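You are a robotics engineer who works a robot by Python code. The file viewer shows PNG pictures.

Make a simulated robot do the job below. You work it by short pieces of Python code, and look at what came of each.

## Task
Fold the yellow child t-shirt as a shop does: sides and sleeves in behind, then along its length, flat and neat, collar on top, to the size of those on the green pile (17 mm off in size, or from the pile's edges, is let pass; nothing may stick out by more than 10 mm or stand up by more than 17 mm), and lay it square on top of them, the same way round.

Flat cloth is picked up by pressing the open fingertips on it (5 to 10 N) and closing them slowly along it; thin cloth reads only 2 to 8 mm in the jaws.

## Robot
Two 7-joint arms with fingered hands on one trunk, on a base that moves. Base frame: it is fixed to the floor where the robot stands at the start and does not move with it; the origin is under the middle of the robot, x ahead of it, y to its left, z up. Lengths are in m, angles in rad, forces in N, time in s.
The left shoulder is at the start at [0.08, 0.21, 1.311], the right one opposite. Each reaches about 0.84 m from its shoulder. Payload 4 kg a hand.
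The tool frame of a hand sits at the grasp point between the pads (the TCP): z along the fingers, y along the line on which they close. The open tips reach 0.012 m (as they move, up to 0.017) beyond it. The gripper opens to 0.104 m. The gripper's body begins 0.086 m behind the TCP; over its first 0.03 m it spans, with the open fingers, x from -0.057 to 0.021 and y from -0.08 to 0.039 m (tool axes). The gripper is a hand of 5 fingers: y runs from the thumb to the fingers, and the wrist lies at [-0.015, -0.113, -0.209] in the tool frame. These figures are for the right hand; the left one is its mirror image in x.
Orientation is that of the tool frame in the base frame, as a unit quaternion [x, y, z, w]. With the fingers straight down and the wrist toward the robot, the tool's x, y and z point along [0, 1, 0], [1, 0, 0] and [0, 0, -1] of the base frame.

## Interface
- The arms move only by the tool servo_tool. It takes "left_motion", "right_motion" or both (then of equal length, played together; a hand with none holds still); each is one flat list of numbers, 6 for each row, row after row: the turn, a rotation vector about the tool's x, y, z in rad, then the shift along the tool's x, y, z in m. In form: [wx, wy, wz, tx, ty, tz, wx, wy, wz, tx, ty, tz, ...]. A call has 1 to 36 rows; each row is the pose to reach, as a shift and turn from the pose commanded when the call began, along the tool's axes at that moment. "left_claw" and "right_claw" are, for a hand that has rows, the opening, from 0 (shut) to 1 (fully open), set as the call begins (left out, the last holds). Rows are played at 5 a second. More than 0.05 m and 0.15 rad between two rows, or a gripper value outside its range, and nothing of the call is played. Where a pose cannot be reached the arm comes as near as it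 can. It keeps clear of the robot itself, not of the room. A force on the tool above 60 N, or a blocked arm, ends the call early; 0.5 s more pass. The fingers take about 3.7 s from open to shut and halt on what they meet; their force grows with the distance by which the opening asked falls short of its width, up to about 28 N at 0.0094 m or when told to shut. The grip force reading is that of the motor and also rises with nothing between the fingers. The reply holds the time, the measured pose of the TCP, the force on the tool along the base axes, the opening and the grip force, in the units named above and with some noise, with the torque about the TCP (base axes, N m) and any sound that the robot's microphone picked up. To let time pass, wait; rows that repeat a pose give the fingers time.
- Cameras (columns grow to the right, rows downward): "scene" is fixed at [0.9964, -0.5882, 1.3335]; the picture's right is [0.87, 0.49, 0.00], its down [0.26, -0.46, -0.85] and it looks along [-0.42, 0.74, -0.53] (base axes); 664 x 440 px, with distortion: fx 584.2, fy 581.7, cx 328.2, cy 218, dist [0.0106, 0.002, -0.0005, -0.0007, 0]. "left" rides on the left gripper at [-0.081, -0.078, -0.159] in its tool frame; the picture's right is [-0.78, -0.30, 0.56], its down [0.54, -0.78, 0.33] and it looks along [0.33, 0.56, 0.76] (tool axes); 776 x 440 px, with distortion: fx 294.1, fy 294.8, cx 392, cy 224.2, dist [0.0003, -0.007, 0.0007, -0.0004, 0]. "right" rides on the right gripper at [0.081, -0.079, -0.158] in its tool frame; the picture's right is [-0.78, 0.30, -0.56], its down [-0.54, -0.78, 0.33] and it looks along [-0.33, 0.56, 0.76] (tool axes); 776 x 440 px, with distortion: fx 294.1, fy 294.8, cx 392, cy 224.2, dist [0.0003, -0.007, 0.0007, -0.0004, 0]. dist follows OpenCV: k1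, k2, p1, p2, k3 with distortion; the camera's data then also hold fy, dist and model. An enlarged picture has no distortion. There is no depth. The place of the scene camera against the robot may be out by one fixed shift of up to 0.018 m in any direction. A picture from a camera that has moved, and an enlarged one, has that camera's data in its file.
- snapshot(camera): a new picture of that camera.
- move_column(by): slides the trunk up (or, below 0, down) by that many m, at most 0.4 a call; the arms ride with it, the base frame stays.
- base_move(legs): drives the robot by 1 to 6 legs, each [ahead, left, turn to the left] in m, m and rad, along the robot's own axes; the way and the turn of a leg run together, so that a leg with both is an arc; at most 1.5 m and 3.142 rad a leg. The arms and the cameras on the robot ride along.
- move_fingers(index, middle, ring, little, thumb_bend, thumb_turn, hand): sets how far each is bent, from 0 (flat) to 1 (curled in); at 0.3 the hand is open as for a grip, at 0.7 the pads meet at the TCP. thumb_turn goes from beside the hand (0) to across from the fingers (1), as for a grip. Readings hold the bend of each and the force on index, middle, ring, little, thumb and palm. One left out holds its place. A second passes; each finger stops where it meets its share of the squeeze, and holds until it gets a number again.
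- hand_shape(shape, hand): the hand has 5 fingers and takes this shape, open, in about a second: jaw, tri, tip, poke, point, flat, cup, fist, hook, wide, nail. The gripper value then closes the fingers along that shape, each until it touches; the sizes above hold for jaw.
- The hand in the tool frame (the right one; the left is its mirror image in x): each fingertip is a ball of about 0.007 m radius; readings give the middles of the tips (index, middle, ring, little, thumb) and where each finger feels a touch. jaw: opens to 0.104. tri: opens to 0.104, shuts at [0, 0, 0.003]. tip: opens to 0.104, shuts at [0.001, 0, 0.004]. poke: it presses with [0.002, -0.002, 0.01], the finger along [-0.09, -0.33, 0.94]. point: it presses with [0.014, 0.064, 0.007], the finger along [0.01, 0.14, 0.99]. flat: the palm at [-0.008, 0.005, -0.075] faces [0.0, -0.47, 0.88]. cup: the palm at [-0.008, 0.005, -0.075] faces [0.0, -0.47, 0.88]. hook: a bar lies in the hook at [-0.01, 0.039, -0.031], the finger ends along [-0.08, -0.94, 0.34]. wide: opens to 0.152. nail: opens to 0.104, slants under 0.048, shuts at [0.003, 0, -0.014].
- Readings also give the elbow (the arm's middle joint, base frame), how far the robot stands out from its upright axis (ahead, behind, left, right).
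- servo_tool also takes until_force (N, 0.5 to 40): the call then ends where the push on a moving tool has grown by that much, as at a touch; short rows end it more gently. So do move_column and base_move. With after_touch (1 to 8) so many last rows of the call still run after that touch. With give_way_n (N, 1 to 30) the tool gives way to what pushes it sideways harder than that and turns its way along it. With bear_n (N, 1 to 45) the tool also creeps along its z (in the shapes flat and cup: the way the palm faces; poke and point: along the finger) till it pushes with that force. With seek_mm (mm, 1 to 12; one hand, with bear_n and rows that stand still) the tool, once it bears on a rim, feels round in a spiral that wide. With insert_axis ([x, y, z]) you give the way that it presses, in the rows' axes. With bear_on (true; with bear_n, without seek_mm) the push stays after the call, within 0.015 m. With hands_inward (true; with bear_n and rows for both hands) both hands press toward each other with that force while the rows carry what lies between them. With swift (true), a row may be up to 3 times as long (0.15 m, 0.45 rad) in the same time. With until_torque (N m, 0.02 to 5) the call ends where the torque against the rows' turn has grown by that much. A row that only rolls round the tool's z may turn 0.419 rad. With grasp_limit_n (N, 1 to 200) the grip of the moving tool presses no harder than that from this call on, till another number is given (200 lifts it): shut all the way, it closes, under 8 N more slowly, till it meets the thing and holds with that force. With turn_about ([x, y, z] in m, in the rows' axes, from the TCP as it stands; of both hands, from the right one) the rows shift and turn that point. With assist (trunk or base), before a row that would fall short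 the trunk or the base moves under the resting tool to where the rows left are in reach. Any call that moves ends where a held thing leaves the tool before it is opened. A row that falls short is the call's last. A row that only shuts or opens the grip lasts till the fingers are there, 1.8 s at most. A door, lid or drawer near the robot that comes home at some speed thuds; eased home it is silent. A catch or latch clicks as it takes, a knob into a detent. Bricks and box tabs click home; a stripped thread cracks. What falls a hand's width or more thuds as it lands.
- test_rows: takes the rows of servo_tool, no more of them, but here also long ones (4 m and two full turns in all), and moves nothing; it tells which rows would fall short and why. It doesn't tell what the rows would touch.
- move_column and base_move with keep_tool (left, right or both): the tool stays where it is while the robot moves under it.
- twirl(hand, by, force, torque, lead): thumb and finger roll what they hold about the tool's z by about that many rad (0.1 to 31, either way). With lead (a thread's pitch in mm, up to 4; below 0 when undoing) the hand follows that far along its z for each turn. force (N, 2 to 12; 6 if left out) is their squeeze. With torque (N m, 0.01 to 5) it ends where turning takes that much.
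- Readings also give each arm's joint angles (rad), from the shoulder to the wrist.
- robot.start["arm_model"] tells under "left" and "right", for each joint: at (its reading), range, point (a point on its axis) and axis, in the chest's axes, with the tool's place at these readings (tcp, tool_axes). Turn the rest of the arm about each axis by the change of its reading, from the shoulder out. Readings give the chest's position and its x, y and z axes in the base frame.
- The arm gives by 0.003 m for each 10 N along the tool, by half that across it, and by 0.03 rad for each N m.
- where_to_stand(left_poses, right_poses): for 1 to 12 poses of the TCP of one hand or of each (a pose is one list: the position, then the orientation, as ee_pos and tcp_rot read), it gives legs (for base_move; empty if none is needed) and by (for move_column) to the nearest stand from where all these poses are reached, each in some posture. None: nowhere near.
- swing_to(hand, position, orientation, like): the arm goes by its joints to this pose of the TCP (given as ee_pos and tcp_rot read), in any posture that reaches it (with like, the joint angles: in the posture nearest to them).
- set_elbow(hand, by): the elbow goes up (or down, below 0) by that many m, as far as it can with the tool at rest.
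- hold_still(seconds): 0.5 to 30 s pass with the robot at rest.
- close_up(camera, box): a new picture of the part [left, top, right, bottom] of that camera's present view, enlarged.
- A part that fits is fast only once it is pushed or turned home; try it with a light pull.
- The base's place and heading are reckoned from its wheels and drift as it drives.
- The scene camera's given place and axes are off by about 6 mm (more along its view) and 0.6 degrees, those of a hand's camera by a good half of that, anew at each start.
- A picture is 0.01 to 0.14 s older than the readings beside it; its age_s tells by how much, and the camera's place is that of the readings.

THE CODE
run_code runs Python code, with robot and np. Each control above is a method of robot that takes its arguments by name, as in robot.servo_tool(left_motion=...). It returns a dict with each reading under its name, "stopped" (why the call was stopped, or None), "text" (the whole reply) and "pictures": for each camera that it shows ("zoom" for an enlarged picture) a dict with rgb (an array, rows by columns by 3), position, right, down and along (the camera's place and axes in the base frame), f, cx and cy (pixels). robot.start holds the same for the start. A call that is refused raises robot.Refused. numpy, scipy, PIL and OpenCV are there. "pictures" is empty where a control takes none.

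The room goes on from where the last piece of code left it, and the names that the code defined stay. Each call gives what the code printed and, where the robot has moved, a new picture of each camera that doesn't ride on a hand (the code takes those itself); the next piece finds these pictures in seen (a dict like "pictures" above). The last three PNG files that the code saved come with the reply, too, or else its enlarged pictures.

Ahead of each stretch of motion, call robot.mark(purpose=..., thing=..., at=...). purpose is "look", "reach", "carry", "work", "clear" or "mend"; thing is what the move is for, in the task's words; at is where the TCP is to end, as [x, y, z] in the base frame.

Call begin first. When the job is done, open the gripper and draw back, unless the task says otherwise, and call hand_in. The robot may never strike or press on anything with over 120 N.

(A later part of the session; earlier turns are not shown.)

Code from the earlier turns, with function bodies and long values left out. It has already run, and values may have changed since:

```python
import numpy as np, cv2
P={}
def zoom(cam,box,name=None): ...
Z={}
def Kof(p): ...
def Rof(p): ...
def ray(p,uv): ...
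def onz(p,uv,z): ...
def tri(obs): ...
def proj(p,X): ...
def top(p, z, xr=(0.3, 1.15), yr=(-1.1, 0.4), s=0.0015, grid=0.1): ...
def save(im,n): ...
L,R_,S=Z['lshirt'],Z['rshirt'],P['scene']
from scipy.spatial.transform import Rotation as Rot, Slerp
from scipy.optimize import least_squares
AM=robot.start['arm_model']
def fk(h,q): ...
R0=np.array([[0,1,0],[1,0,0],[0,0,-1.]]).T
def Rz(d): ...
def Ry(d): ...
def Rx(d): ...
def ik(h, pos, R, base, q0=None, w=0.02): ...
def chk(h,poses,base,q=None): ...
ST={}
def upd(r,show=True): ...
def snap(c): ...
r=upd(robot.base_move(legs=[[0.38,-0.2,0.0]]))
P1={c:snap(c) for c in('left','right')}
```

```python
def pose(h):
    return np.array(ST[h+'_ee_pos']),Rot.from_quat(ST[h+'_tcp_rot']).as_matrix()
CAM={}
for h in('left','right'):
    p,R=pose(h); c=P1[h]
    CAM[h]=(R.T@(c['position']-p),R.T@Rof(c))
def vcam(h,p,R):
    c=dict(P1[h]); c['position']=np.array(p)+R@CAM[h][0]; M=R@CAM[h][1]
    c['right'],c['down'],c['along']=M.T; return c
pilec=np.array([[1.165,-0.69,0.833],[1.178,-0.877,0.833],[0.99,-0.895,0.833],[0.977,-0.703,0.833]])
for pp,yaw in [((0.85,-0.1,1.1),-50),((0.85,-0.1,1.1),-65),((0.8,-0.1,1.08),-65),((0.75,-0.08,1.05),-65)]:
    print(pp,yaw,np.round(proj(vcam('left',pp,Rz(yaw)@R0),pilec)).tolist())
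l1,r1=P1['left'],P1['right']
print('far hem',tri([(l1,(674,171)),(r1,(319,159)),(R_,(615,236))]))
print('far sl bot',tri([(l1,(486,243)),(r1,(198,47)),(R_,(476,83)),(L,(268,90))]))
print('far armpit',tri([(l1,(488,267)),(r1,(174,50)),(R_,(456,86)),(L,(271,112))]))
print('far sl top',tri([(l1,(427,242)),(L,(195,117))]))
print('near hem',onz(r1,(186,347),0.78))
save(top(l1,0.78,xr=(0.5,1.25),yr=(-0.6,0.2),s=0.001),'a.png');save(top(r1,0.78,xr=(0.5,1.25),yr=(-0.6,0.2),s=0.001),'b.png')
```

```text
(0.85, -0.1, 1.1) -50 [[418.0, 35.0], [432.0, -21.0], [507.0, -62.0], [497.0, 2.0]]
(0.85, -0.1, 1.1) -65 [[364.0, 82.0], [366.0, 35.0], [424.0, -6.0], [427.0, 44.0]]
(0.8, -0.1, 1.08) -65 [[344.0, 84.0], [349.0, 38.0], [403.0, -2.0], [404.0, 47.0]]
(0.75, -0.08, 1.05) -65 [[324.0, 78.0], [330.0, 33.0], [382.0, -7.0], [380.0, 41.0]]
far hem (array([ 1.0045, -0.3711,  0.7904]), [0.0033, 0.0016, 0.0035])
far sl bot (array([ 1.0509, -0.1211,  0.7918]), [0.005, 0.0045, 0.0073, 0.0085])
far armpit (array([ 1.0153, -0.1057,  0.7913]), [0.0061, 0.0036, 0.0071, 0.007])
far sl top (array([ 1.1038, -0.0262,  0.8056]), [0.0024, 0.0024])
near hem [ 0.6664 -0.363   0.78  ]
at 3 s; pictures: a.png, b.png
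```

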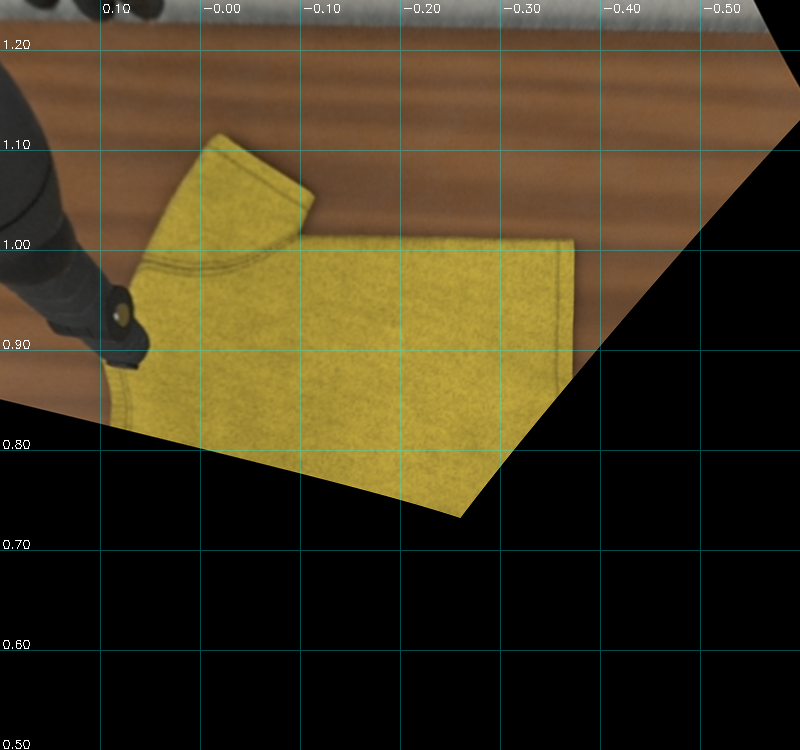

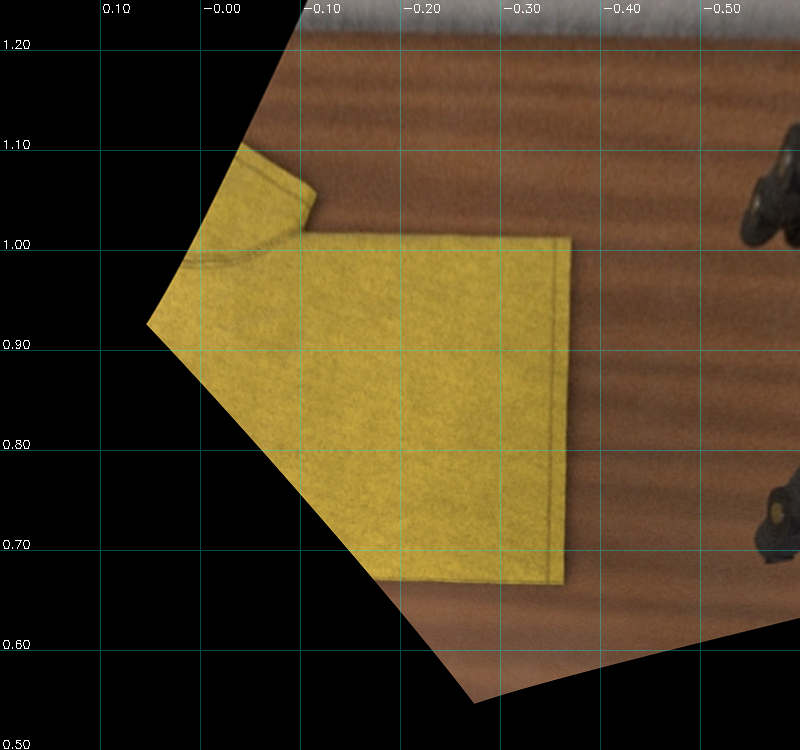

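```python
CMD={h:pose(h) for h in('left','right')}
def seg(p0,R0_,p1,R1,n,ease=True):
    sl=Slerp([0,1],Rot.from_matrix([R0_,R1])); out=[]
    for i in range(1,n+1):
        t=i/n
        if ease: t=0.5*t+0.5*(t*t*(3-2*t))
        out.append((np.array(p0)+(np.array(p1)-np.array(p0))*t,sl(t).as_matrix()))
    return out
def nrows(p0,R0_,p1,R1,dp=0.038,da=0.115):
    return max(1,int(np.ceil(max(np.linalg.norm(np.array(p1)-p0)/dp,np.linalg.norm(Rot.from_matrix(R0_.T@R1).as_rotvec())/da))))
def rows(h,path):
    p,R=CMD[h]; out=[]
    for q,Q in path: out+=list(Rot.from_matrix(R.T@Q).as_rotvec())+list(R.T@(np.array(q)-p))
    return [float(x) for x in out]
def play(paths,claw=None,test=False,show=True,**kw):
    a={h+'_motion':rows(h,pa) for h,pa in paths.items()}
    if test:
        r=robot.test_rows(**a); print(r['text']); return r
    if claw:
        for h,v in claw.items(): a[h+'_claw']=float(v)
    r=upd(robot.servo_tool(**a,**kw),show)
    for h,pa in paths.items():
        m=pose(h); e=np.linalg.norm(m[0]-pa[-1][0]); ea=np.linalg.norm(Rot.from_matrix(m[1].T@pa[-1][1]).as_rotvec())
        if show: print('  ',h,'off target',np.round(m[0]-pa[-1][0],4),round(ea,3))
        CMD[h]=m
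    return r
def lines(tg,dp=0.038,da=0.115,n=None):
    if n is None: n=max(nrows(*CMD[h],*t,dp,da) for h,t in tg.items())
    return {h:seg(*CMD[h],*t,n) for h,t in tg.items()}
tl=((0.82,-0.09,1.09),Rz(-68)@Ry(-8)@R0)
print(np.round(proj(vcam('left',*tl),pilec)).tolist())
tr=((0.71,-0.40,1.03),Rz(60)@R0)
pa=lines({'left':tl,'right':tr})
play(pa,test=True)
```

```text
[[369.0, 120.0], [373.0, 81.0], [424.0, 45.0], [425.0, 86.0]]
every row is in reach
left fingertips at the last pose, as now bent (base frame): [[0.834, -0.145, 1.096], [0.85, -0.139, 1.095], [0.866, -0.133, 1.099], [0.878, -0.123, 1.118], [0.796, -0.035, 1.081]]
right fingertips at the last pose, as now bent (base frame): [[0.732, -0.346, 1.028], [0.747, -0.353, 1.027], [0.762, -0.362, 1.031], [0.774, -0.371, 1.05], [0.678, -0.45, 1.029]]
at 3 s; pictures: scene
```

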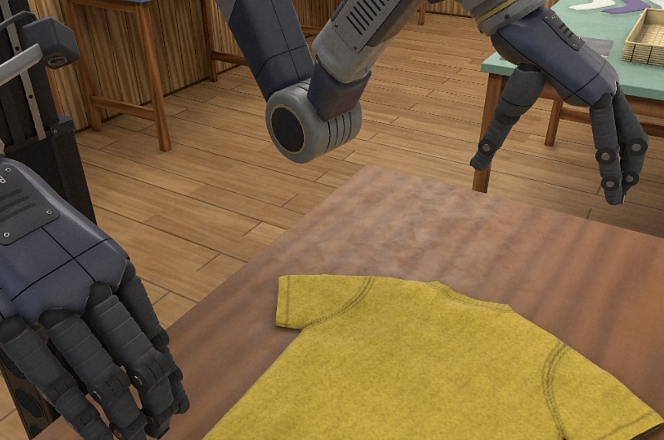

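```python
robot.mark(purpose='reach',thing='near sleeve and hem corner of the yellow t-shirt',at=list(tl[0]))
r=play(pa,claw={'left':0.42,'right':0.42})
print(ST['left_fingertips'],ST['right_fingertips'],ST['left_joint angles'],ST['right_joint angles'])
P2={c:snap(c) for c in('left','right')}
Z['pile3']=zoom('left',[340,25,460,140],'c.png')
save(P2['left']['rgb'],'a.png');save(P2['right']['rgb'],'b.png')
```

```text
t 6.6 stopped: None
  left [0.8173, -0.0891, 1.091] F [-0.9, -0.6, 0.8] open 0.0441 grip 0.0 elbow [0.597, 0.0271, 1.042] ff [0.0, 0.1, 0.0, 0.0, 0.1, 0.0]
  right [0.7081, -0.3989, 1.0308] F [0.8, 0.3, 0.2] open 0.0433 grip 0.1 elbow [0.4319, -0.56, 1.054] ff [0.0, 0.0, 0.0, 0.0, 0.0, 0.0]
   left off target [-0.0027  0.0009  0.001 ] 0.005
   right off target [-0.0019  0.0011  0.0008] 0.006
[[-0.0058, 0.0281, 0.0042], [0.0105, 0.0285, 0.0034], [0.027, 0.03, 0.0002], [0.0429, 0.0319, -0.0116], [0.0, -0.0302, 0.0026]] [[0.0058, 0.0295, 0.0042], [-0.0112, 0.0289, 0.0041], [-0.0274, 0.0292, 0.0], [-0.0426, 0.031, -0.0119], [0.0001, -0.0299, 0.0032]] [0.105, 0.529, 0.012, 1.904, 0.841, -1.998, -0.759] [1.644, 0.553, -1.41, 2.217, 1.168, -1.709, -0.677]
at 7 s; pictures: scene, c.png, a.png, b.png
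```

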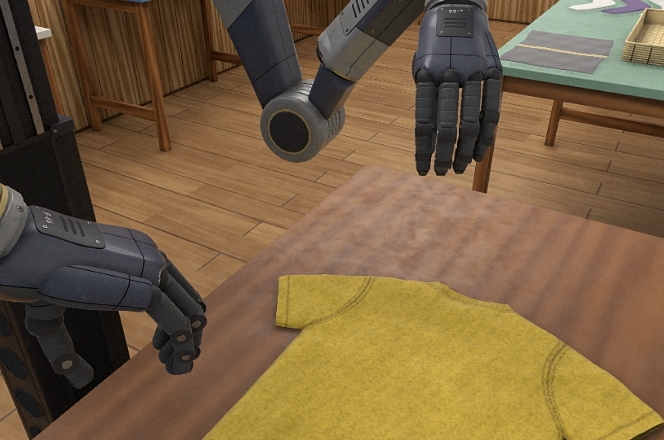

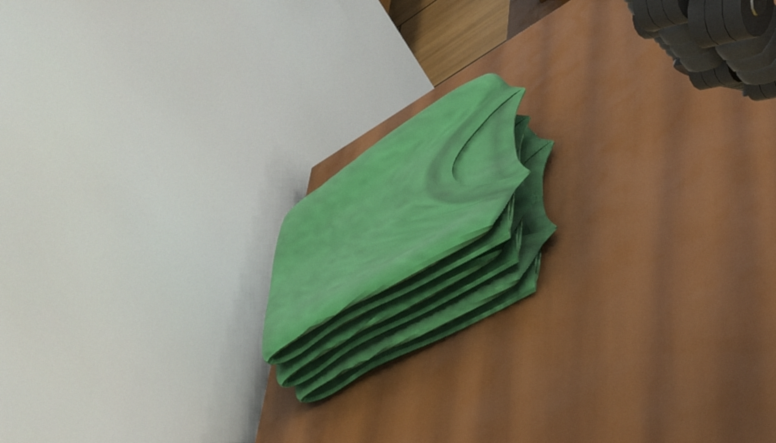

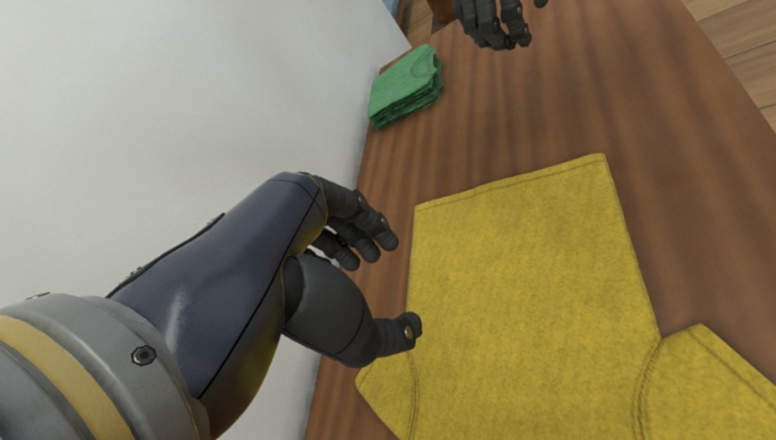

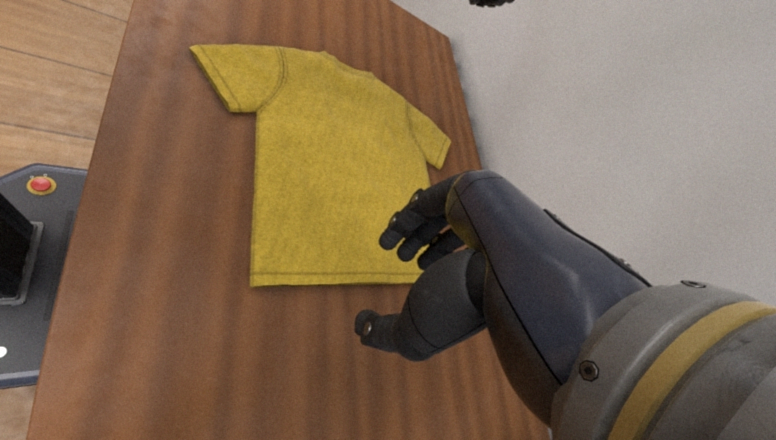

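```python
def crop(p,uv,w=20,k=8):
    im=p['rgb']; u,v=int(round(uv[0])),int(round(uv[1]))
    pad=cv2.copyMakeBorder(np.ascontiguousarray(im),w,w,w,w,cv2.BORDER_CONSTANT)
    c=cv2.resize(pad[v:v+2*w+1,u:u+2*w+1],None,fx=k,fy=k,interpolation=cv2.INTER_CUBIC)
    cx=int((uv[0]-u+w+0.5)*k);cy=int((uv[1]-v+w+0.5)*k)
    cv2.circle(c,(cx,cy),3,(255,0,0),1); return c
l2,r2=P2['left'],P2['right']
OBS={
'nh':[('R',0,R_,(544,413)),('R',1,r1,(186,347.5)),('L',1,l2,(604.5,153)),('R',1,r2,(250.5,286))],
'fh':[('R',0,R_,(615,236)),('L',1,l1,(674,170.5)),('R',1,r1,(319,159)),('L',1,l2,(415,206))],
'na':[('L',0,L,(443,291)),('R',0,R_,(314,247)),('L',1,l2,(661,337)),('R',1,r2,(256,112))],
'nb':[('L',0,L,(486,308)),('R',0,R_,(310,279)),('L',1,l2,(701,323)),('R',1,r2,(231,111))],
'nt':[('L',0,L,(421,418)),('R',0,R_,(160,246)),('R',1,r2,(190.5,46))],
'fa':[('L',0,L,(271,112)),('R',0,R_,(456,86)),('L',1,l1,(488,267)),('R',1,r1,(174,50))],
'fb':[('L',0,L,(268,90)),('R',0,R_,(476,83)),('L',1,l1,(486,243)),('R',1,r1,(198,47)),('R',1,r2,(442,168))],
'ft':[('L',0,L,(195,117)),('L',1,l1,(427,242)),('L',1,l2,(355,378)),('R',1,r2,(451,141))],
'nc':[('L',0,L,(216,318)),('R',0,R_,(187,26)),('R',1,r2,(324,51))],
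}
tiles=[]
for k,o in OBS.items():
    t=[crop(p,uv,9,8) for _,_,p,uv in o]; t+= [np.zeros_like(t[0])]*(5-len(t)); tiles.append(np.vstack(t))
save(np.hstack(tiles),'a.png')
```

```text
at 7 s; pictures: a.png
```

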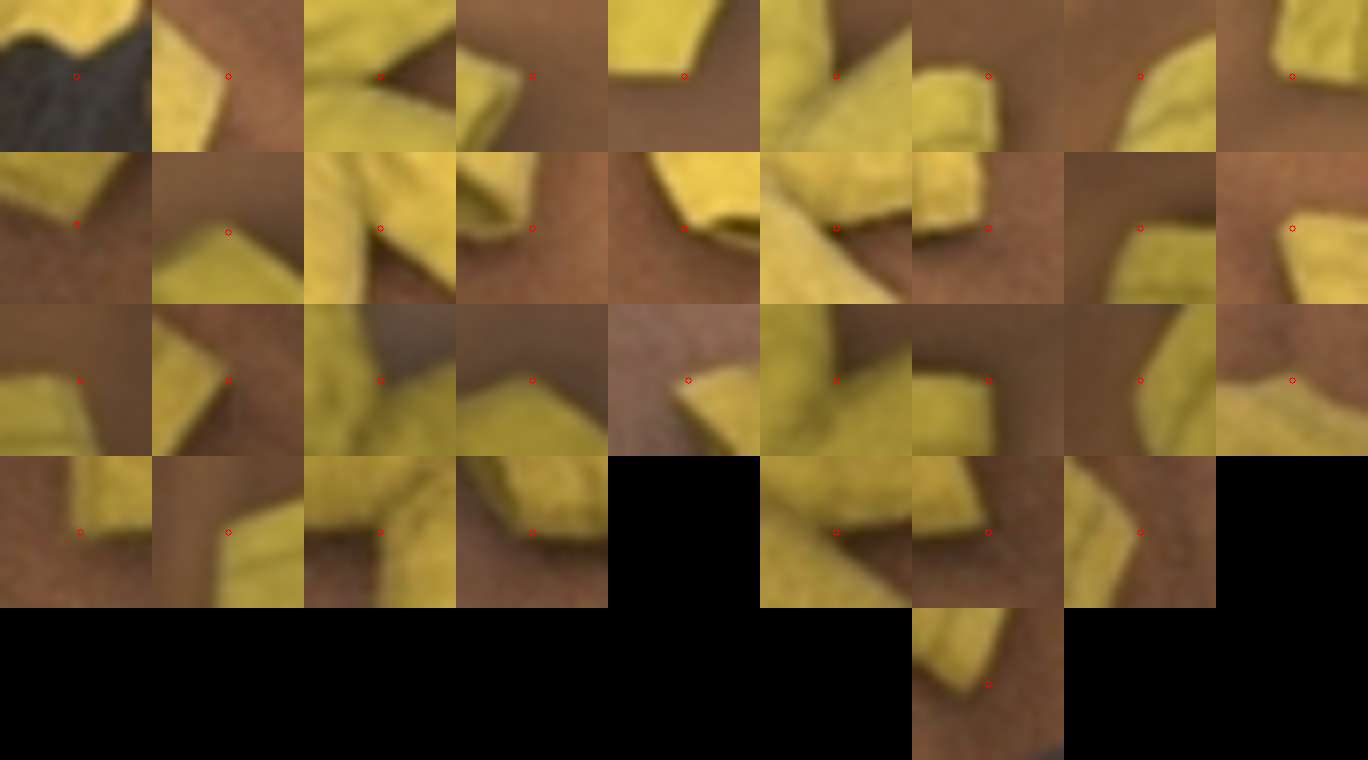

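```python
G0,G1=Z['pile'],Z['pile3']
OBS={
'nh':[('R',1,r1,(186,347.5)),('L',1,l2,(603.5,152.5)),('R',1,r2,(249.7,286.5))],
'fh':[('R',0,R_,(614.5,236)),('L',1,l1,(674,170)),('R',1,r1,(318.5,158)),('L',1,l2,(414.2,205.7))],
'na':[('L',0,L,(441,291.5)),('R',0,R_,(312.5,247)),('L',1,l2,(660.5,337)),('R',1,r2,(256.5,111.5))],
'nb':[('L',0,L,(485,307.5)),('R',0,R_,(309.5,278.5)),('L',1,l2,(699.5,322.5)),('R',1,r2,(230,111.5))],
'nt':[('L',0,L,(421.5,417.7)),('R',0,R_,(160.5,246)),('R',1,r2,(189,46.5))],
'fa':[('L',0,L,(270.5,112)),('R',0,R_,(455,85.5)),('L',1,l1,(487.7,266.5)),('R',1,r1,(173.5,49.7))],
'fb':[('L',0,L,(268.5,89.5)),('R',0,R_,(475.3,82)),('L',1,l1,(486,243)),('R',1,r1,(197.5,46.3)),('R',1,r2,(439.5,169))],
'ft':[('L',0,L,(196,116)),('L',1,l1,(426.7,242)),('L',1,l2,(354.7,378)),('R',1,r2,(450.5,140.5))],
'nc':[('L',0,L,(214.5,317.5)),('R',0,R_,(186,24.5)),('R',1,r2,(323.5,50.5))],
}
OBG={'g_far_left':[('R',0,G0,(329,84)),('L',1,G1,(265,360))],
'g_far_right':[('R',0,G0,(458,205)),('L',1,G1,(285,216))],
'g_near_left':[('R',0,G0,(328,250)),('L',1,G1,(492,228))],
'g_col_left':[('R',0,G0,(358,313)),('L',1,G1,(530,172))],
'g_col_right':[('R',0,G0,(441,384)),('L',1,G1,(525,88))],
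'g_near_right':[('R',0,G0,(477,377)),('L',1,G1,(490,73))],
'tcorner':[('R',0,G0,(501,307)),('L',1,G1,(312,167))]}
def corr(p,c6,drift=None):
    q=dict(p); M=Rof(p); pos=np.array(p['position'])+M@c6[3:]; M=M@Rot.from_rotvec(c6[:3]).as_matrix()
    if drift is not None:
        D=Rot.from_rotvec([0,0,drift[2]]).as_matrix(); pos=D@pos+np.array([drift[0],drift[1],0]); M=D@M
    q['position']=pos; q['right'],q['down'],q['along']=M.T; return q
ALL={**OBS,**OBG}; names=list(ALL)
X0=np.array([tri([(p,uv) for _,_,p,uv in ALL[k]])[0] for k in names])
def res(x):
    c={'L':x[:6],'R':x[6:12]}; d=x[12:15]; zt=x[15]; X=x[16:].reshape(-1,3); out=[]
    for i,k in enumerate(names):
        for h,b,p,uv in ALL[k]:
            q=corr(p,c[h],d if b==0 else None)
            out+=list((proj(q,X[i])[0]-uv)/p['f']/(0.002 if k in OBS else 0.003))
        if k in OBS: out.append((X[i,2]-zt)/0.002)
        if k=='tcorner': out.append((X[i,2]-zt+0.005)/0.002)
    for h in 'LR': out+=list(c[h][:3]/0.005)+list(c[h][3:]/0.003)
    out+=list(d/np.array([0.01,0.01,0.01]))
    return np.array(out)
s=least_squares(res,np.r_[np.zeros(15),0.785,X0.ravel()])
x=s.x; sd=np.sqrt(np.diag(np.linalg.inv(s.jac.T@s.jac)))
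print('cost',s.cost,len(s.fun));print(x[:6],x[6:12],x[12:15],x[15],sd[15])
PT=dict(zip(names,x[16:].reshape(-1,3)))
for k in names: print(k,PT[k])
CC={'left':x[:6].copy(),'right':x[6:12].copy()}; DR0=x[12:15].copy()
save(np.hstack([top(corr(G0,CC['right'],DR0),0.84,xr=(0.88,1.24),yr=(-0.98,-0.62),s=0.0006,grid=0.05),top(corr(G1,CC['left']),0.84,xr=(0.88,1.24),yr=(-0.98,-0.62),s=0.0006,grid=0.05)]),'a.png')
save(top(corr(r2,CC['right']),x[15],xr=(0.5,1.2),yr=(-0.5,0.2),s=0.001,grid=0.05),'b.png')
```

```text
cost 18.25058443747704 121
[-0.0004  0.0028  0.0008  0.0051 -0.0001 -0.0003] [ 0.008  -0.0033 -0.0015  0.0023  0.0015 -0.0031] [-0.0008  0.0036 -0.0047] 0.7999377763135902 0.002335712258164796
nh [ 0.6652 -0.363   0.7983]
fh [ 0.9991 -0.3679  0.8004]
na [ 0.6683 -0.1009  0.7983]
nb [ 0.6335 -0.1147  0.8007]
nt [ 0.5768 -0.0223  0.8006]
fa [ 1.0081 -0.1071  0.7986]
fb [ 1.0412 -0.1226  0.8009]
ft [ 1.0993 -0.0344  0.8029]
nc [0.7864 0.0879 0.7993]
g_far_left [ 1.1476 -0.6799  0.8442]
g_far_right [ 1.1588 -0.8569  0.8437]
g_near_left [ 0.9546 -0.6827  0.8473]
g_col_left [ 0.9311 -0.7281  0.8416]
g_col_right [ 0.9383 -0.8313  0.8403]
g_near_right [ 0.9636 -0.8627  0.8489]
tcorner [ 1.1909 -1.014   0.7944]
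at 7 s; pictures: a.png, b.png
```

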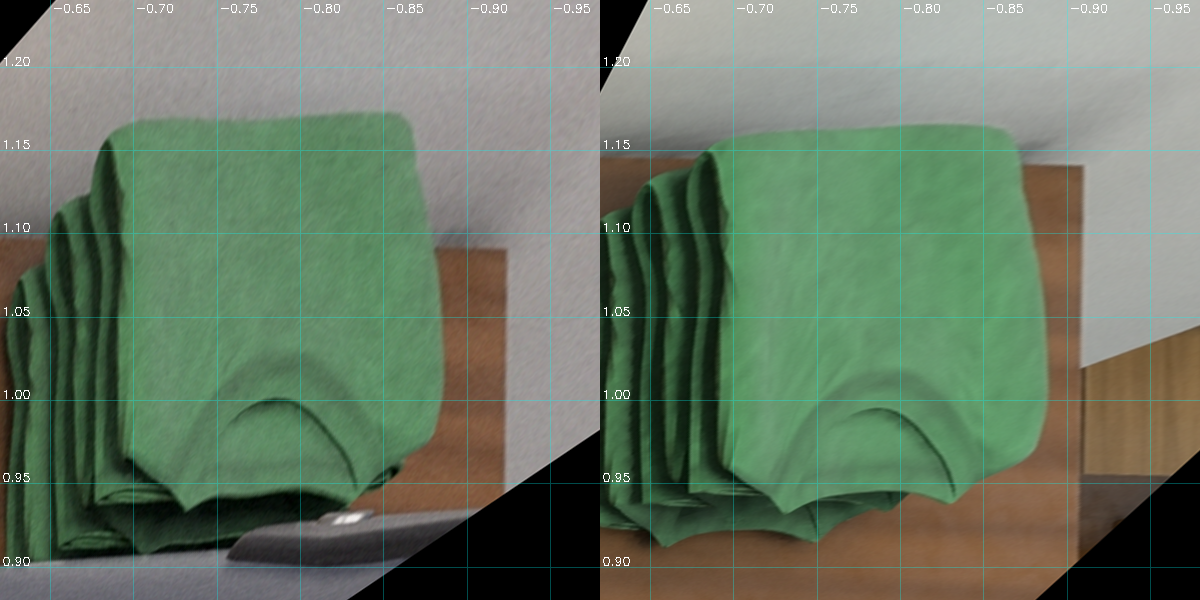

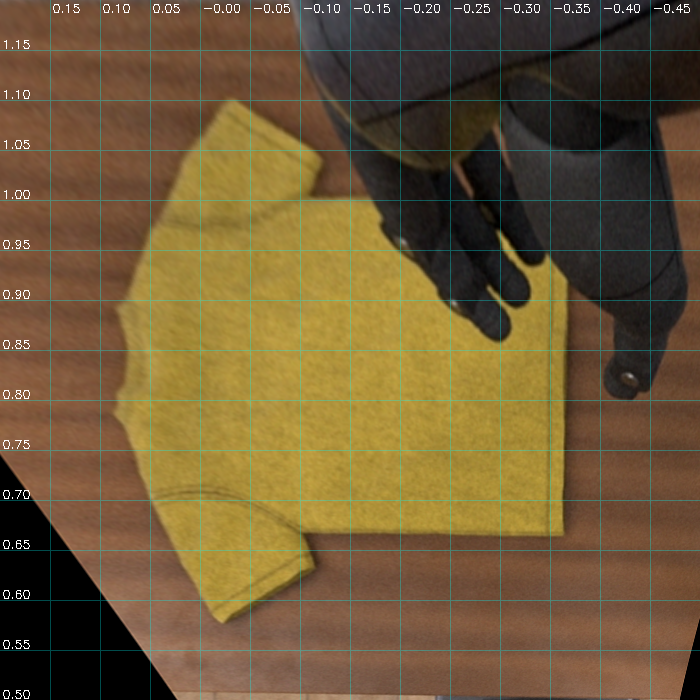

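```python
W=0.182
def xc(y): return 0.8365+0.013*(y+0.1)
GL=np.array([0.6156,-0.0512,0.81]); RL=Rz(-58.5)@R0
GR=np.array([0.683,-0.323,0.81]); RR=Rz(88)@R0
ax=np.array([0.013,1,0]);ax/=np.linalg.norm(ax); nx=np.array([ax[1],-ax[0],0])
def arc(G,R,p_line,n,tilt,hf=0.8,zend=0.008,short=0.0,t0=0,t1=1):
    d=(np.array([*p_line,0])-G*[1,1,0])@nx  # signed distance to fold line
    out=[]
    for i in range(1,n+1):
        t=t0+(t1-t0)*i/n; a=np.pi*t
        u=(1-np.cos(a))/2
        p=G+nx*(2*d-np.sign(d)*short)*u+np.array([0,0,abs(d)*hf*np.sin(a)+zend*t])
        out.append((p,Rot.from_rotvec(ax*np.radians(tilt)*t).as_matrix()@R))
    return out
pl=(xc(-0.1)-W/2,-0.1)
up=np.array([0,0,0.1])
pa=lines({'left':(GL+up,RL),'right':(GR+up,RR)})
pa['left']+=arc(GL+up,RL,pl,12,35); pa['right']+=arc(GR+up,RR,pl,12,35)
print(len(pa['left']),pa['left'][-1][0],pa['right'][-1][0])
r=play(pa,test=True)
```

```text
20 [ 0.8766 -0.0546  0.918 ] [ 0.8022 -0.3245  0.918 ]
every row is in reach
left fingertips at the last pose, as now bent (base frame): [[0.884, -0.082, 0.909], [0.896, -0.073, 0.901], [0.91, -0.066, 0.896], [0.929, -0.059, 0.897], [0.863, -0.029, 0.925]]
right fingertips at the last pose, as now bent (base frame): [[0.795, -0.295, 0.918], [0.809, -0.295, 0.908], [0.824, -0.296, 0.902], [0.844, -0.294, 0.903], [0.799, -0.354, 0.916]]
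at 7 s; pictures: scene
```

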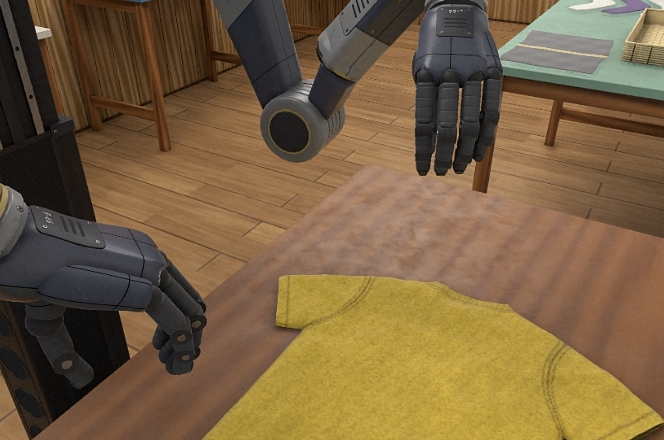

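```python
robot.mark(purpose='reach',thing='near sleeve and hem corner of the yellow t-shirt',at=list(GL))
r=upd(robot.move_column(by=-0.10))
CMD={h:pose(h) for h in('left','right')}
hv=np.array([0,0,0.03])
r=play(lines({'left':(GL+hv,RL),'right':(GR+hv,RR)}))
print(ST['left_joint angles'],ST['right_joint angles'],ST['chest position'])
def cs(h): return corr(snap(h),CC[h])
def tips(h):
    p,R=pose(h); return p+np.array(ST[h+'_fingertips'])@R.T
def topm(p,z,xr,yr,s,marks=(),grid=0.05):
    im=top(p,z,xr,yr,s,grid)
    for m in marks: cv2.circle(im,(int((yr[1]-m[1])/s),int((xr[1]-m[0])/s)),max(2,int(0.003/s)),(255,0,0),1)
    return im
l3,r3=cs('left'),cs('right')
save(np.vstack([l3['rgb'],r3['rgb']]),'a.png')
save(np.hstack([topm(l3,0.80,(0.55,0.78),(-0.17,0.06),0.0004,tips('left')),topm(r3,0.80,(0.6,0.83),(-0.42,-0.19),0.0004,tips('right'))]),'b.png')
```

```text
t 8.4 stopped: None
  left [0.8171, -0.0891, 0.9917] F [-1.8, 0.1, 0.9] open 0.0441 grip 0.0 elbow [0.598, 0.027, 0.942] ff [0.1, 0.0, 0.1, 0.1, 0.1, 0.0]
  right [0.7074, -0.399, 0.9314] F [1.3, 1.1, 1.5] open 0.0433 grip 0.0 elbow [0.431, -0.562, 0.956] ff [0.0, 0.0, 0.0, 0.0, 0.0, 0.0]
t 10.3 stopped: None
  left [0.6168, -0.0498, 0.8389] F [-0.3, 0.1, 1.1] open 0.0441 grip 0.1 elbow [0.293, -0.032, 0.968] ff [0.0, 0.0, 0.1, 0.0, 0.0, 0.1]
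  right [0.6824, -0.3231, 0.8393] F [0.9, -0.6, 0.8] open 0.0433 grip 0.0 elbow [0.433, -0.546, 0.947] ff [0.1, 0.0, 0.0, 0.0, 0.1, 0.0]
   left off target [ 0.0012  0.0014 -0.0011] 0.005
   right off target [-0.0006 -0.0001 -0.0007] 0.005
[0.251, -0.56, 0.079, 2.334, 0.668, -1.593, -1.262] [1.646, 0.471, -1.838, 2.026, 1.063, -1.578, -1.086] [0.3845, -0.1969, 1.2114]
at 10 s; pictures: scene, a.png, b.png
```

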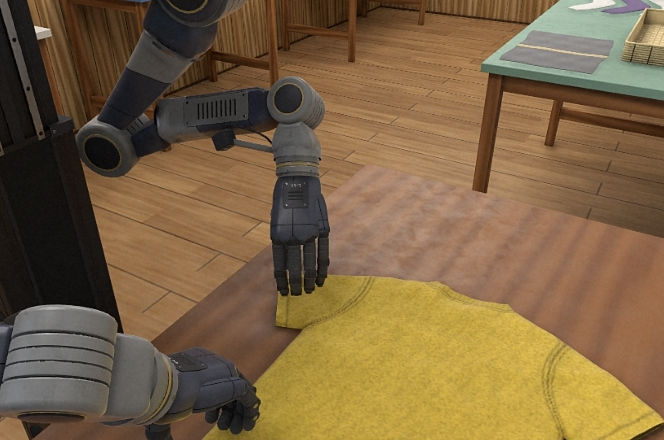

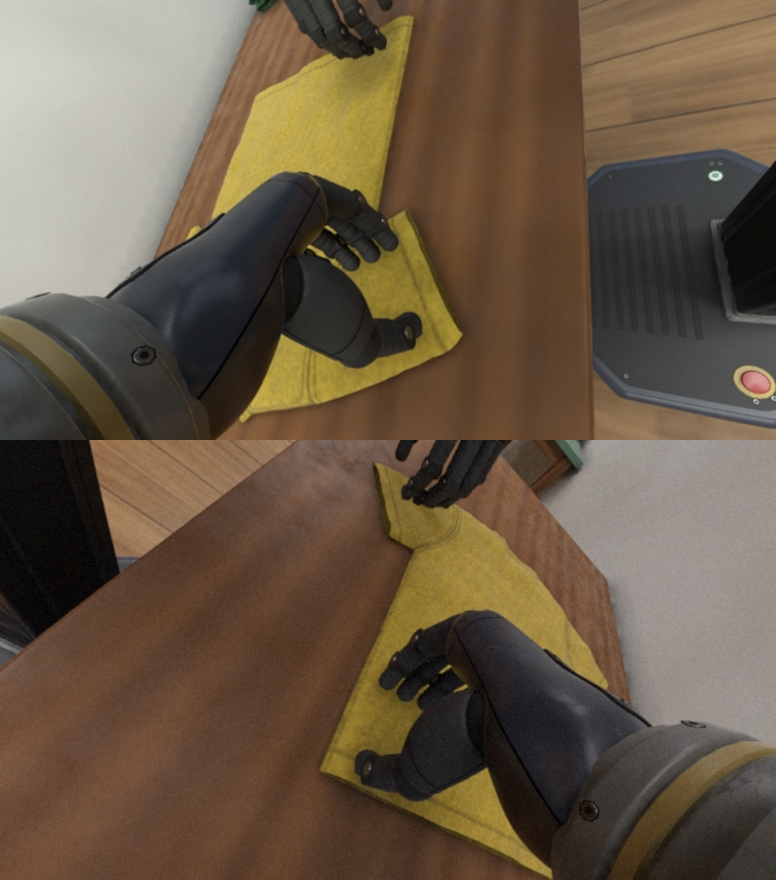

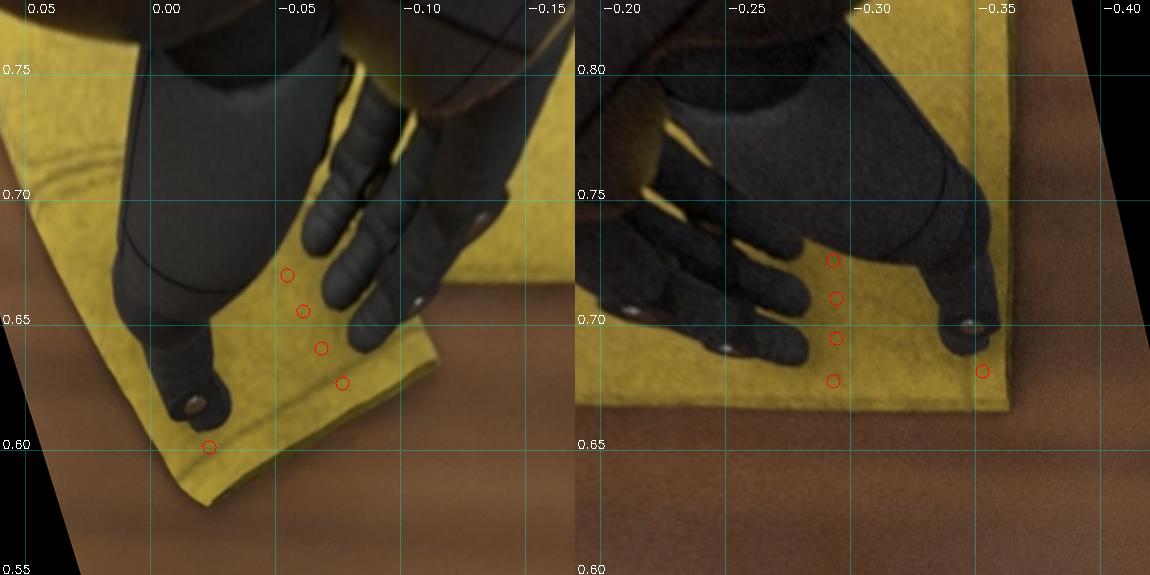

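```python
pa={}
for h,G,R in(('left',GL,RL),('right',GR,RR)):
    t=G+[0,0,0.008]
    pa[h]=seg(*CMD[h],t,R,2)+[(t,R)]*6
r=play(pa,bear_n=6)
print(r['text'])
print(tips('left'),tips('right'))
```

```text
t 12.4 stopped: None
  left [0.6151, -0.0512, 0.8204] F [-0.5, 0.7, 2.0] open 0.0441 grip 0.1 elbow [0.286, -0.033, 0.974] ff [0.0, 0.0, 0.1, 0.0, 0.0, 0.1]
  right [0.6832, -0.3227, 0.8132] F [-1.2, 0.3, 5.7] open 0.0437 grip 0.0 elbow [0.425, -0.548, 0.949] ff [0.0, 0.1, 0.0, 0.0, 0.0, 0.0]
   left off target [-0.0005  0.      0.0024] 0.004
   right off target [ 0.0002  0.0003 -0.0048] 0.003
time: 12.4
left_ee_pos: [0.6151, -0.0512, 0.8204]
left_tcp_rot: [0.962, 0.273, -0.001, -0.001]
left_force: [-0.5, 0.7, 2.0]
left_mean force: [0.13, 0.53, 1.77]
left_torque: [-0.07, -0.23, 0.01]
left_opening: 0.0441
left_grip_force: 0.1
left_shape: jaw
left_bend: [0.53, 0.53, 0.53, 0.53, 0.52, 1.0]
left_finger forces: [0.0, 0.0, 0.1, 0.0, 0.0, 0.1]
left_fingertips: [[-0.0058, 0.0281, 0.0042], [0.0105, 0.0285, 0.0034], [0.027, 0.03, 0.0002], [0.0429, 0.0319, -0.0116], [0.0, -0.0302, 0.0026]]
left_joint angles: [0.25, -0.592, 0.068, 2.283, 0.661, -1.518, -1.295]
left_elbow: [0.286, -0.033, 0.974]
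right_ee_pos: [0.6832, -0.3227, 0.8132]
right_tcp_rot: [0.016, 1.0, 0.0, 0.0]
right_force: [-1.2, 0.3, 5.7]
right_mean force: [0.03, 0.21, 1.33]
right_torque: [-0.19, 0.02, 0.11]
right_opening: 0.0437
right_grip_force: 0.0
right_shape: jaw
right_bend: [0.53, 0.54, 0.53, 0.53, 0.53, 1.0]
right_finger forces: [0.0, 0.1, 0.0, 0.0, 0.0, 0.0]
right_fingertips: [[0.0058, 0.0295, 0.0042], [-0.0112, 0.0289, 0.0041], [-0.0274, 0.0292, 0.0], [-0.0426, 0.031, -0.0119], [0.0001, -0.0299, 0.0032]]
right_joint angles: [1.702, 0.483, -1.934, 1.963, 1.049, -1.492, -1.143]
right_elbow: [0.425, -0.548, 0.949]
left joints allow a turn about the tool's z of: [0.698, -0.175]
right joints allow a turn about the tool's z of: [1.047, -3.665]
trunk travel left (down, up): [-0.586, 0.254]
robot x, y, heading: [0.3807, -0.1927, -0.001]
stands out: [0.36, 0.27, 0.31, 0.42]
chest position: [0.3838, -0.1968, 1.2115]
chest axes: [[1.0, -0.0019, -0.0004], [0.0019, 1.0, 0.0003], [0.0004, -0.0003, 1.0]]
[[ 0.6249 -0.0782  0.8161]
 [ 0.639  -0.0699  0.8169]
 [ 0.6538 -0.0625  0.8201]
 [ 0.6684 -0.0558  0.8319]
 [ 0.5992 -0.0255  0.8179]] [[ 0.6783 -0.293   0.809 ]
 [ 0.6953 -0.2942  0.8091]
 [ 0.7115 -0.2944  0.8132]
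 [ 0.7268 -0.2931  0.8251]
 [ 0.6821 -0.3526  0.81  ]]
at 12 s; pictures: scene
```

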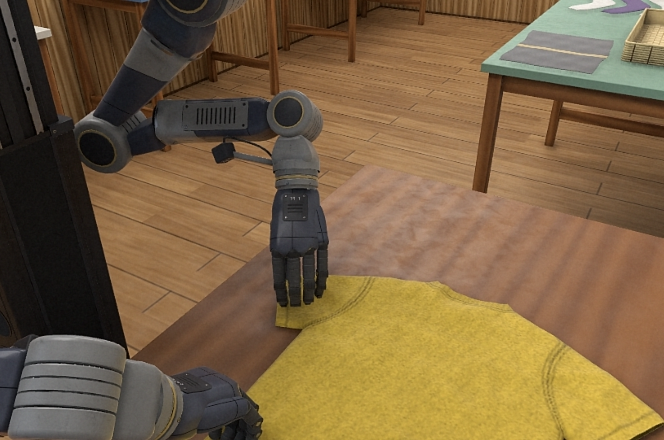

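```python
def zc(h,box,name=None):
    return corr(zoom(h,box,name),CC[h])
a=zc('left',[290,180,500,380]);b=zc('right',[290,180,500,380])
save(np.vstack([a['rgb'],b['rgb']]),'a.png')
zoom('scene',[200,250,380,439],'b.png')
r=robot.snapshot(camera='left');print({k:v for k,v in r.items() if k!='pictures'})
```

```text
{'stopped': None, 'text': 'taken', 'taken': ''}
at 12 s; pictures: a.png, b.png
```

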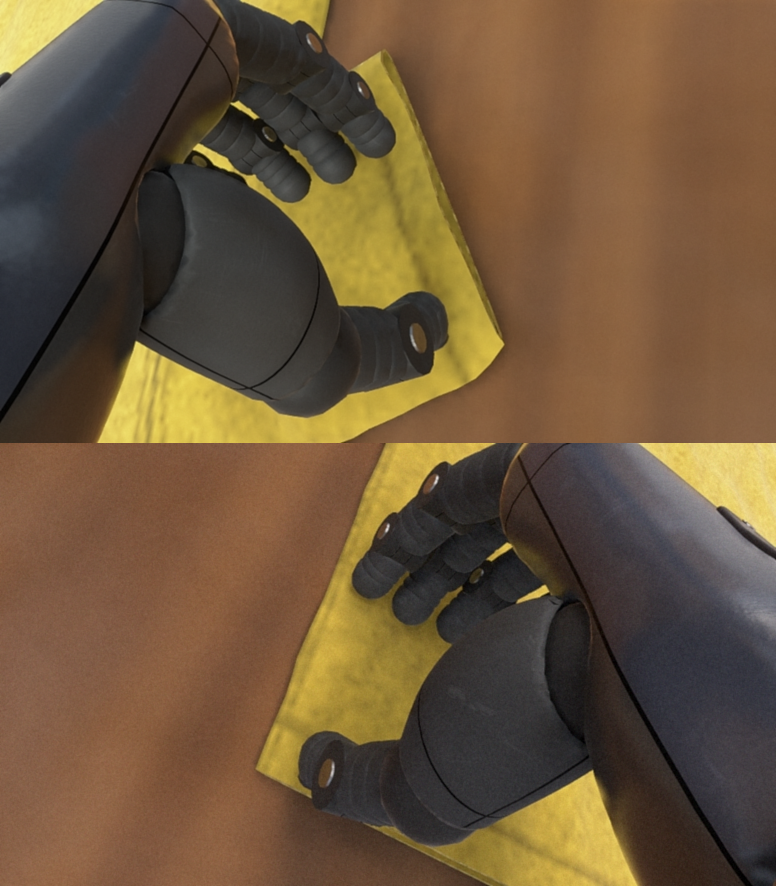

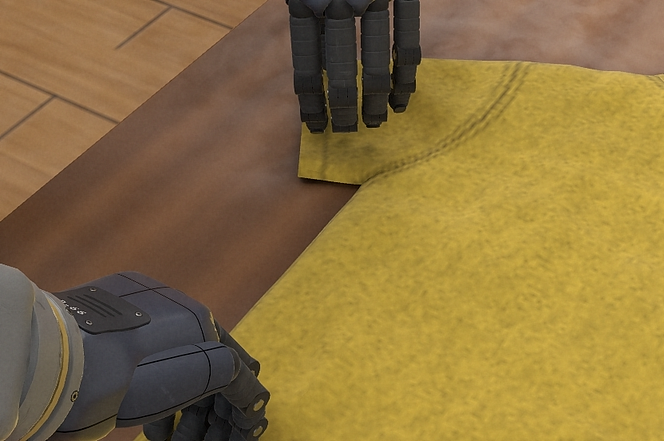

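```python
pa={h:[CMD[h]]*7 for h in('left','right')}
r=play(pa,bear_n=7)
print([l for l in r['text'].split('\n') if 'mean' in l or 'touch' in l or 'bend' in l])
print(tips('left'),tips('right'))
```

```text
t 14.1 stopped: None
  left [0.6152, -0.0514, 0.8143] F [-0.2, 0.5, 4.1] open 0.0441 grip 0.1 elbow [0.285, -0.033, 0.975] ff [0.1, 0.0, 0.0, 0.0, 0.0, 0.0]
  right [0.6832, -0.3229, 0.8132] F [-0.5, -0.7, 6.9] open 0.0437 grip 0.1 elbow [0.425, -0.549, 0.949] ff [0.1, 0.1, 0.1, 0.0, 0.0, 0.0]
   left off target [ 0.0001 -0.0002 -0.0061] 0.002
   right off target [ 0.     -0.0002  0.    ] 0.002
['left_mean force: [-0.16, 0.53, 2.91]', 'left_bend: [0.53, 0.53, 0.53, 0.53, 0.52, 1.0]', 'right_mean force: [-0.63, -0.12, 6.53]', 'right_bend: [0.53, 0.53, 0.53, 0.53, 0.53, 1.0]']
[[ 0.625  -0.0784  0.8101]
 [ 0.6391 -0.0701  0.8109]
 [ 0.6539 -0.0627  0.814 ]
 [ 0.6685 -0.056   0.8258]
 [ 0.5993 -0.0257  0.8117]] [[ 0.6784 -0.2932  0.809 ]
 [ 0.6953 -0.2944  0.8091]
 [ 0.7115 -0.2946  0.8133]
 [ 0.7267 -0.2933  0.8252]
 [ 0.6821 -0.3528  0.81  ]]
at 14 s; pictures: scene
```

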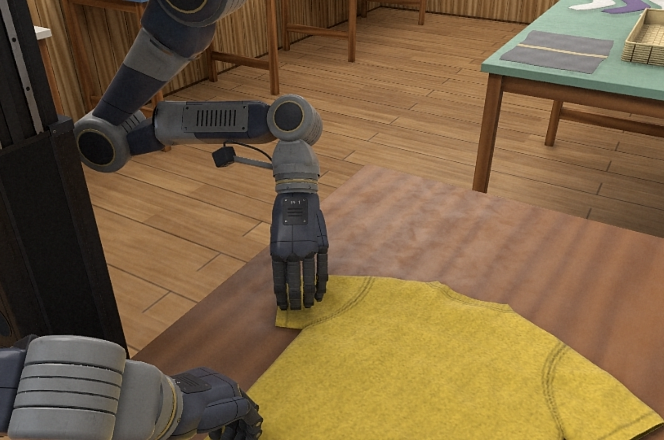

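```python
robot.mark(purpose='work',thing='pinch the near side of the yellow t-shirt',at=list(CMD['left'][0]))
pL,RLm=CMD['left'];pR,RRm=CMD['right']
pa={'left':[(pL+[0,0,-0.0015],RLm)]*11,'right':[(pR+np.array([0,0.008,0])*min(1,(i+1)/7),RRm) for i in range(11)]}
r=play(pa,claw={'left':0,'right':0},bear_n=7)
print([l for l in r['text'].split('\n') if 'mean' in l or 'touch' in l or 'bend' in l or 'fingertips' in l])
a=zc('left',[290,180,500,380]);b=zc('right',[290,180,500,380])
save(np.vstack([a['rgb'],b['rgb']]),'a.png')
```

```text
t 16.8 stopped: None
  left [0.6155, -0.0522, 0.8144] F [0.7, -1.1, 6.8] open 0.0 grip 27.9 elbow [0.284, -0.033, 0.975] ff [0.0, 0.0, 0.0, 0.1, 0.0, 0.0]
  right [0.6823, -0.3142, 0.8135] F [-0.6, 1.6, 7.3] open 0.0 grip 28.0 elbow [0.427, -0.546, 0.948] ff [0.0, 0.0, 0.0, 0.0, 0.0, 0.0]
   left off target [ 0.0003 -0.0008  0.0016] 0.003
   right off target [-0.0009  0.0007  0.0003] 0.002
['left_mean force: [0.6, -1.37, 7.05]', 'left_bend: [0.68, 0.7, 0.72, 0.72, 0.7, 1.0]', 'left_fingertips: [[-0.007, 0.0048, 0.0049], [0.0114, 0.0059, 0.0039], [0.0276, -0.0002, 0.0005], [0.0428, 0.0028, -0.0119], [0.0002, -0.0088, 0.0031]]', 'right_mean force: [-0.06, 1.02, 7.35]', 'right_bend: [0.68, 0.7, 0.72, 0.72, 0.7, 1.0]', 'right_fingertips: [[0.0071, 0.0042, 0.005], [-0.0118, 0.0057, 0.0039], [-0.0273, -0.0011, 0.0013], [-0.0428, 0.0023, -0.0128], [-0.0014, -0.008, 0.0028]]']
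at 17 s; pictures: scene, a.png
```

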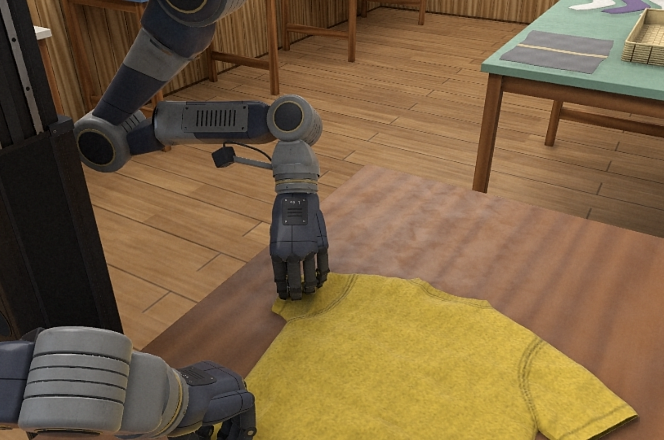

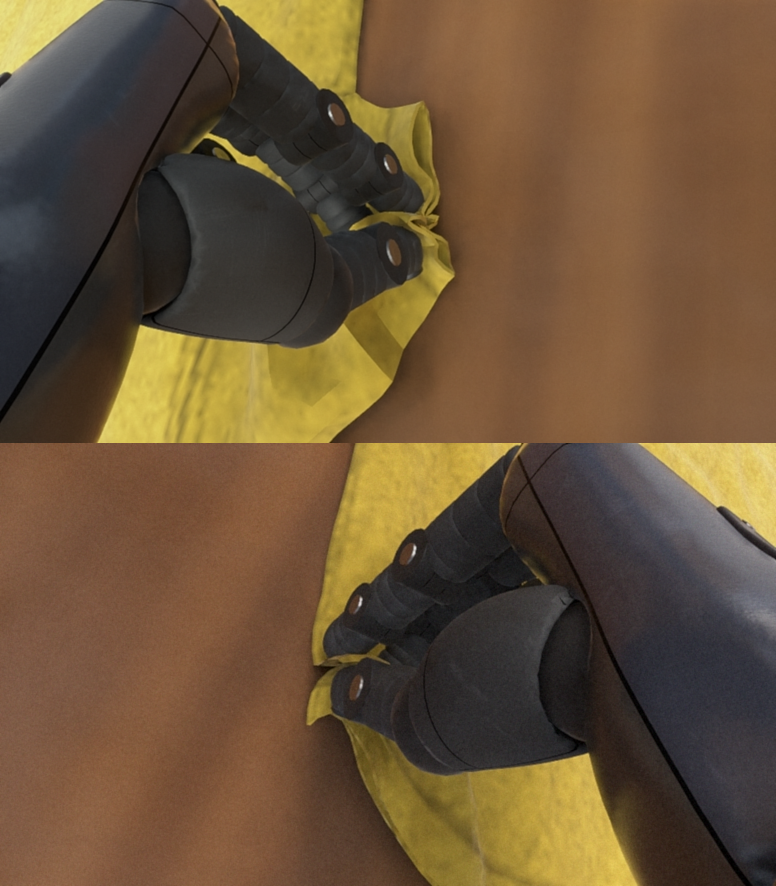

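```python
S0=P['scene']
sp={'nt':(279,276),'nb':(276,326),'na':(302,329),'nc':(438,282),'fc':(508,304),'tc':(366,165),'ft':(660,420)}
save(np.hstack([crop(S0,uv,10,8) for uv in sp.values()]),'a.png')
l0c=corr(L,CC['left'],DR0)
print('fc',onz(l0c,(182,258),0.80),onz(corr(r2,CC['right']),(372,72),0.80))
l4,r4=cs('left'),cs('right')
save(np.vstack([l4['rgb'],r4['rgb']]),'b.png')
save(np.hstack([top(corr(P['left'],CC['left'],DR0),0.797,(0.45,1.25),(-0.45,0.45),0.0015),top(corr(r2,CC['right']),0.797,(0.45,1.25),(-0.45,0.45),0.0015)]),'c.png')
```

```text
fc [0.8938 0.0867 0.8   ] [0.8946 0.0841 0.8   ]
at 17 s; pictures: a.png, b.png, c.png
```

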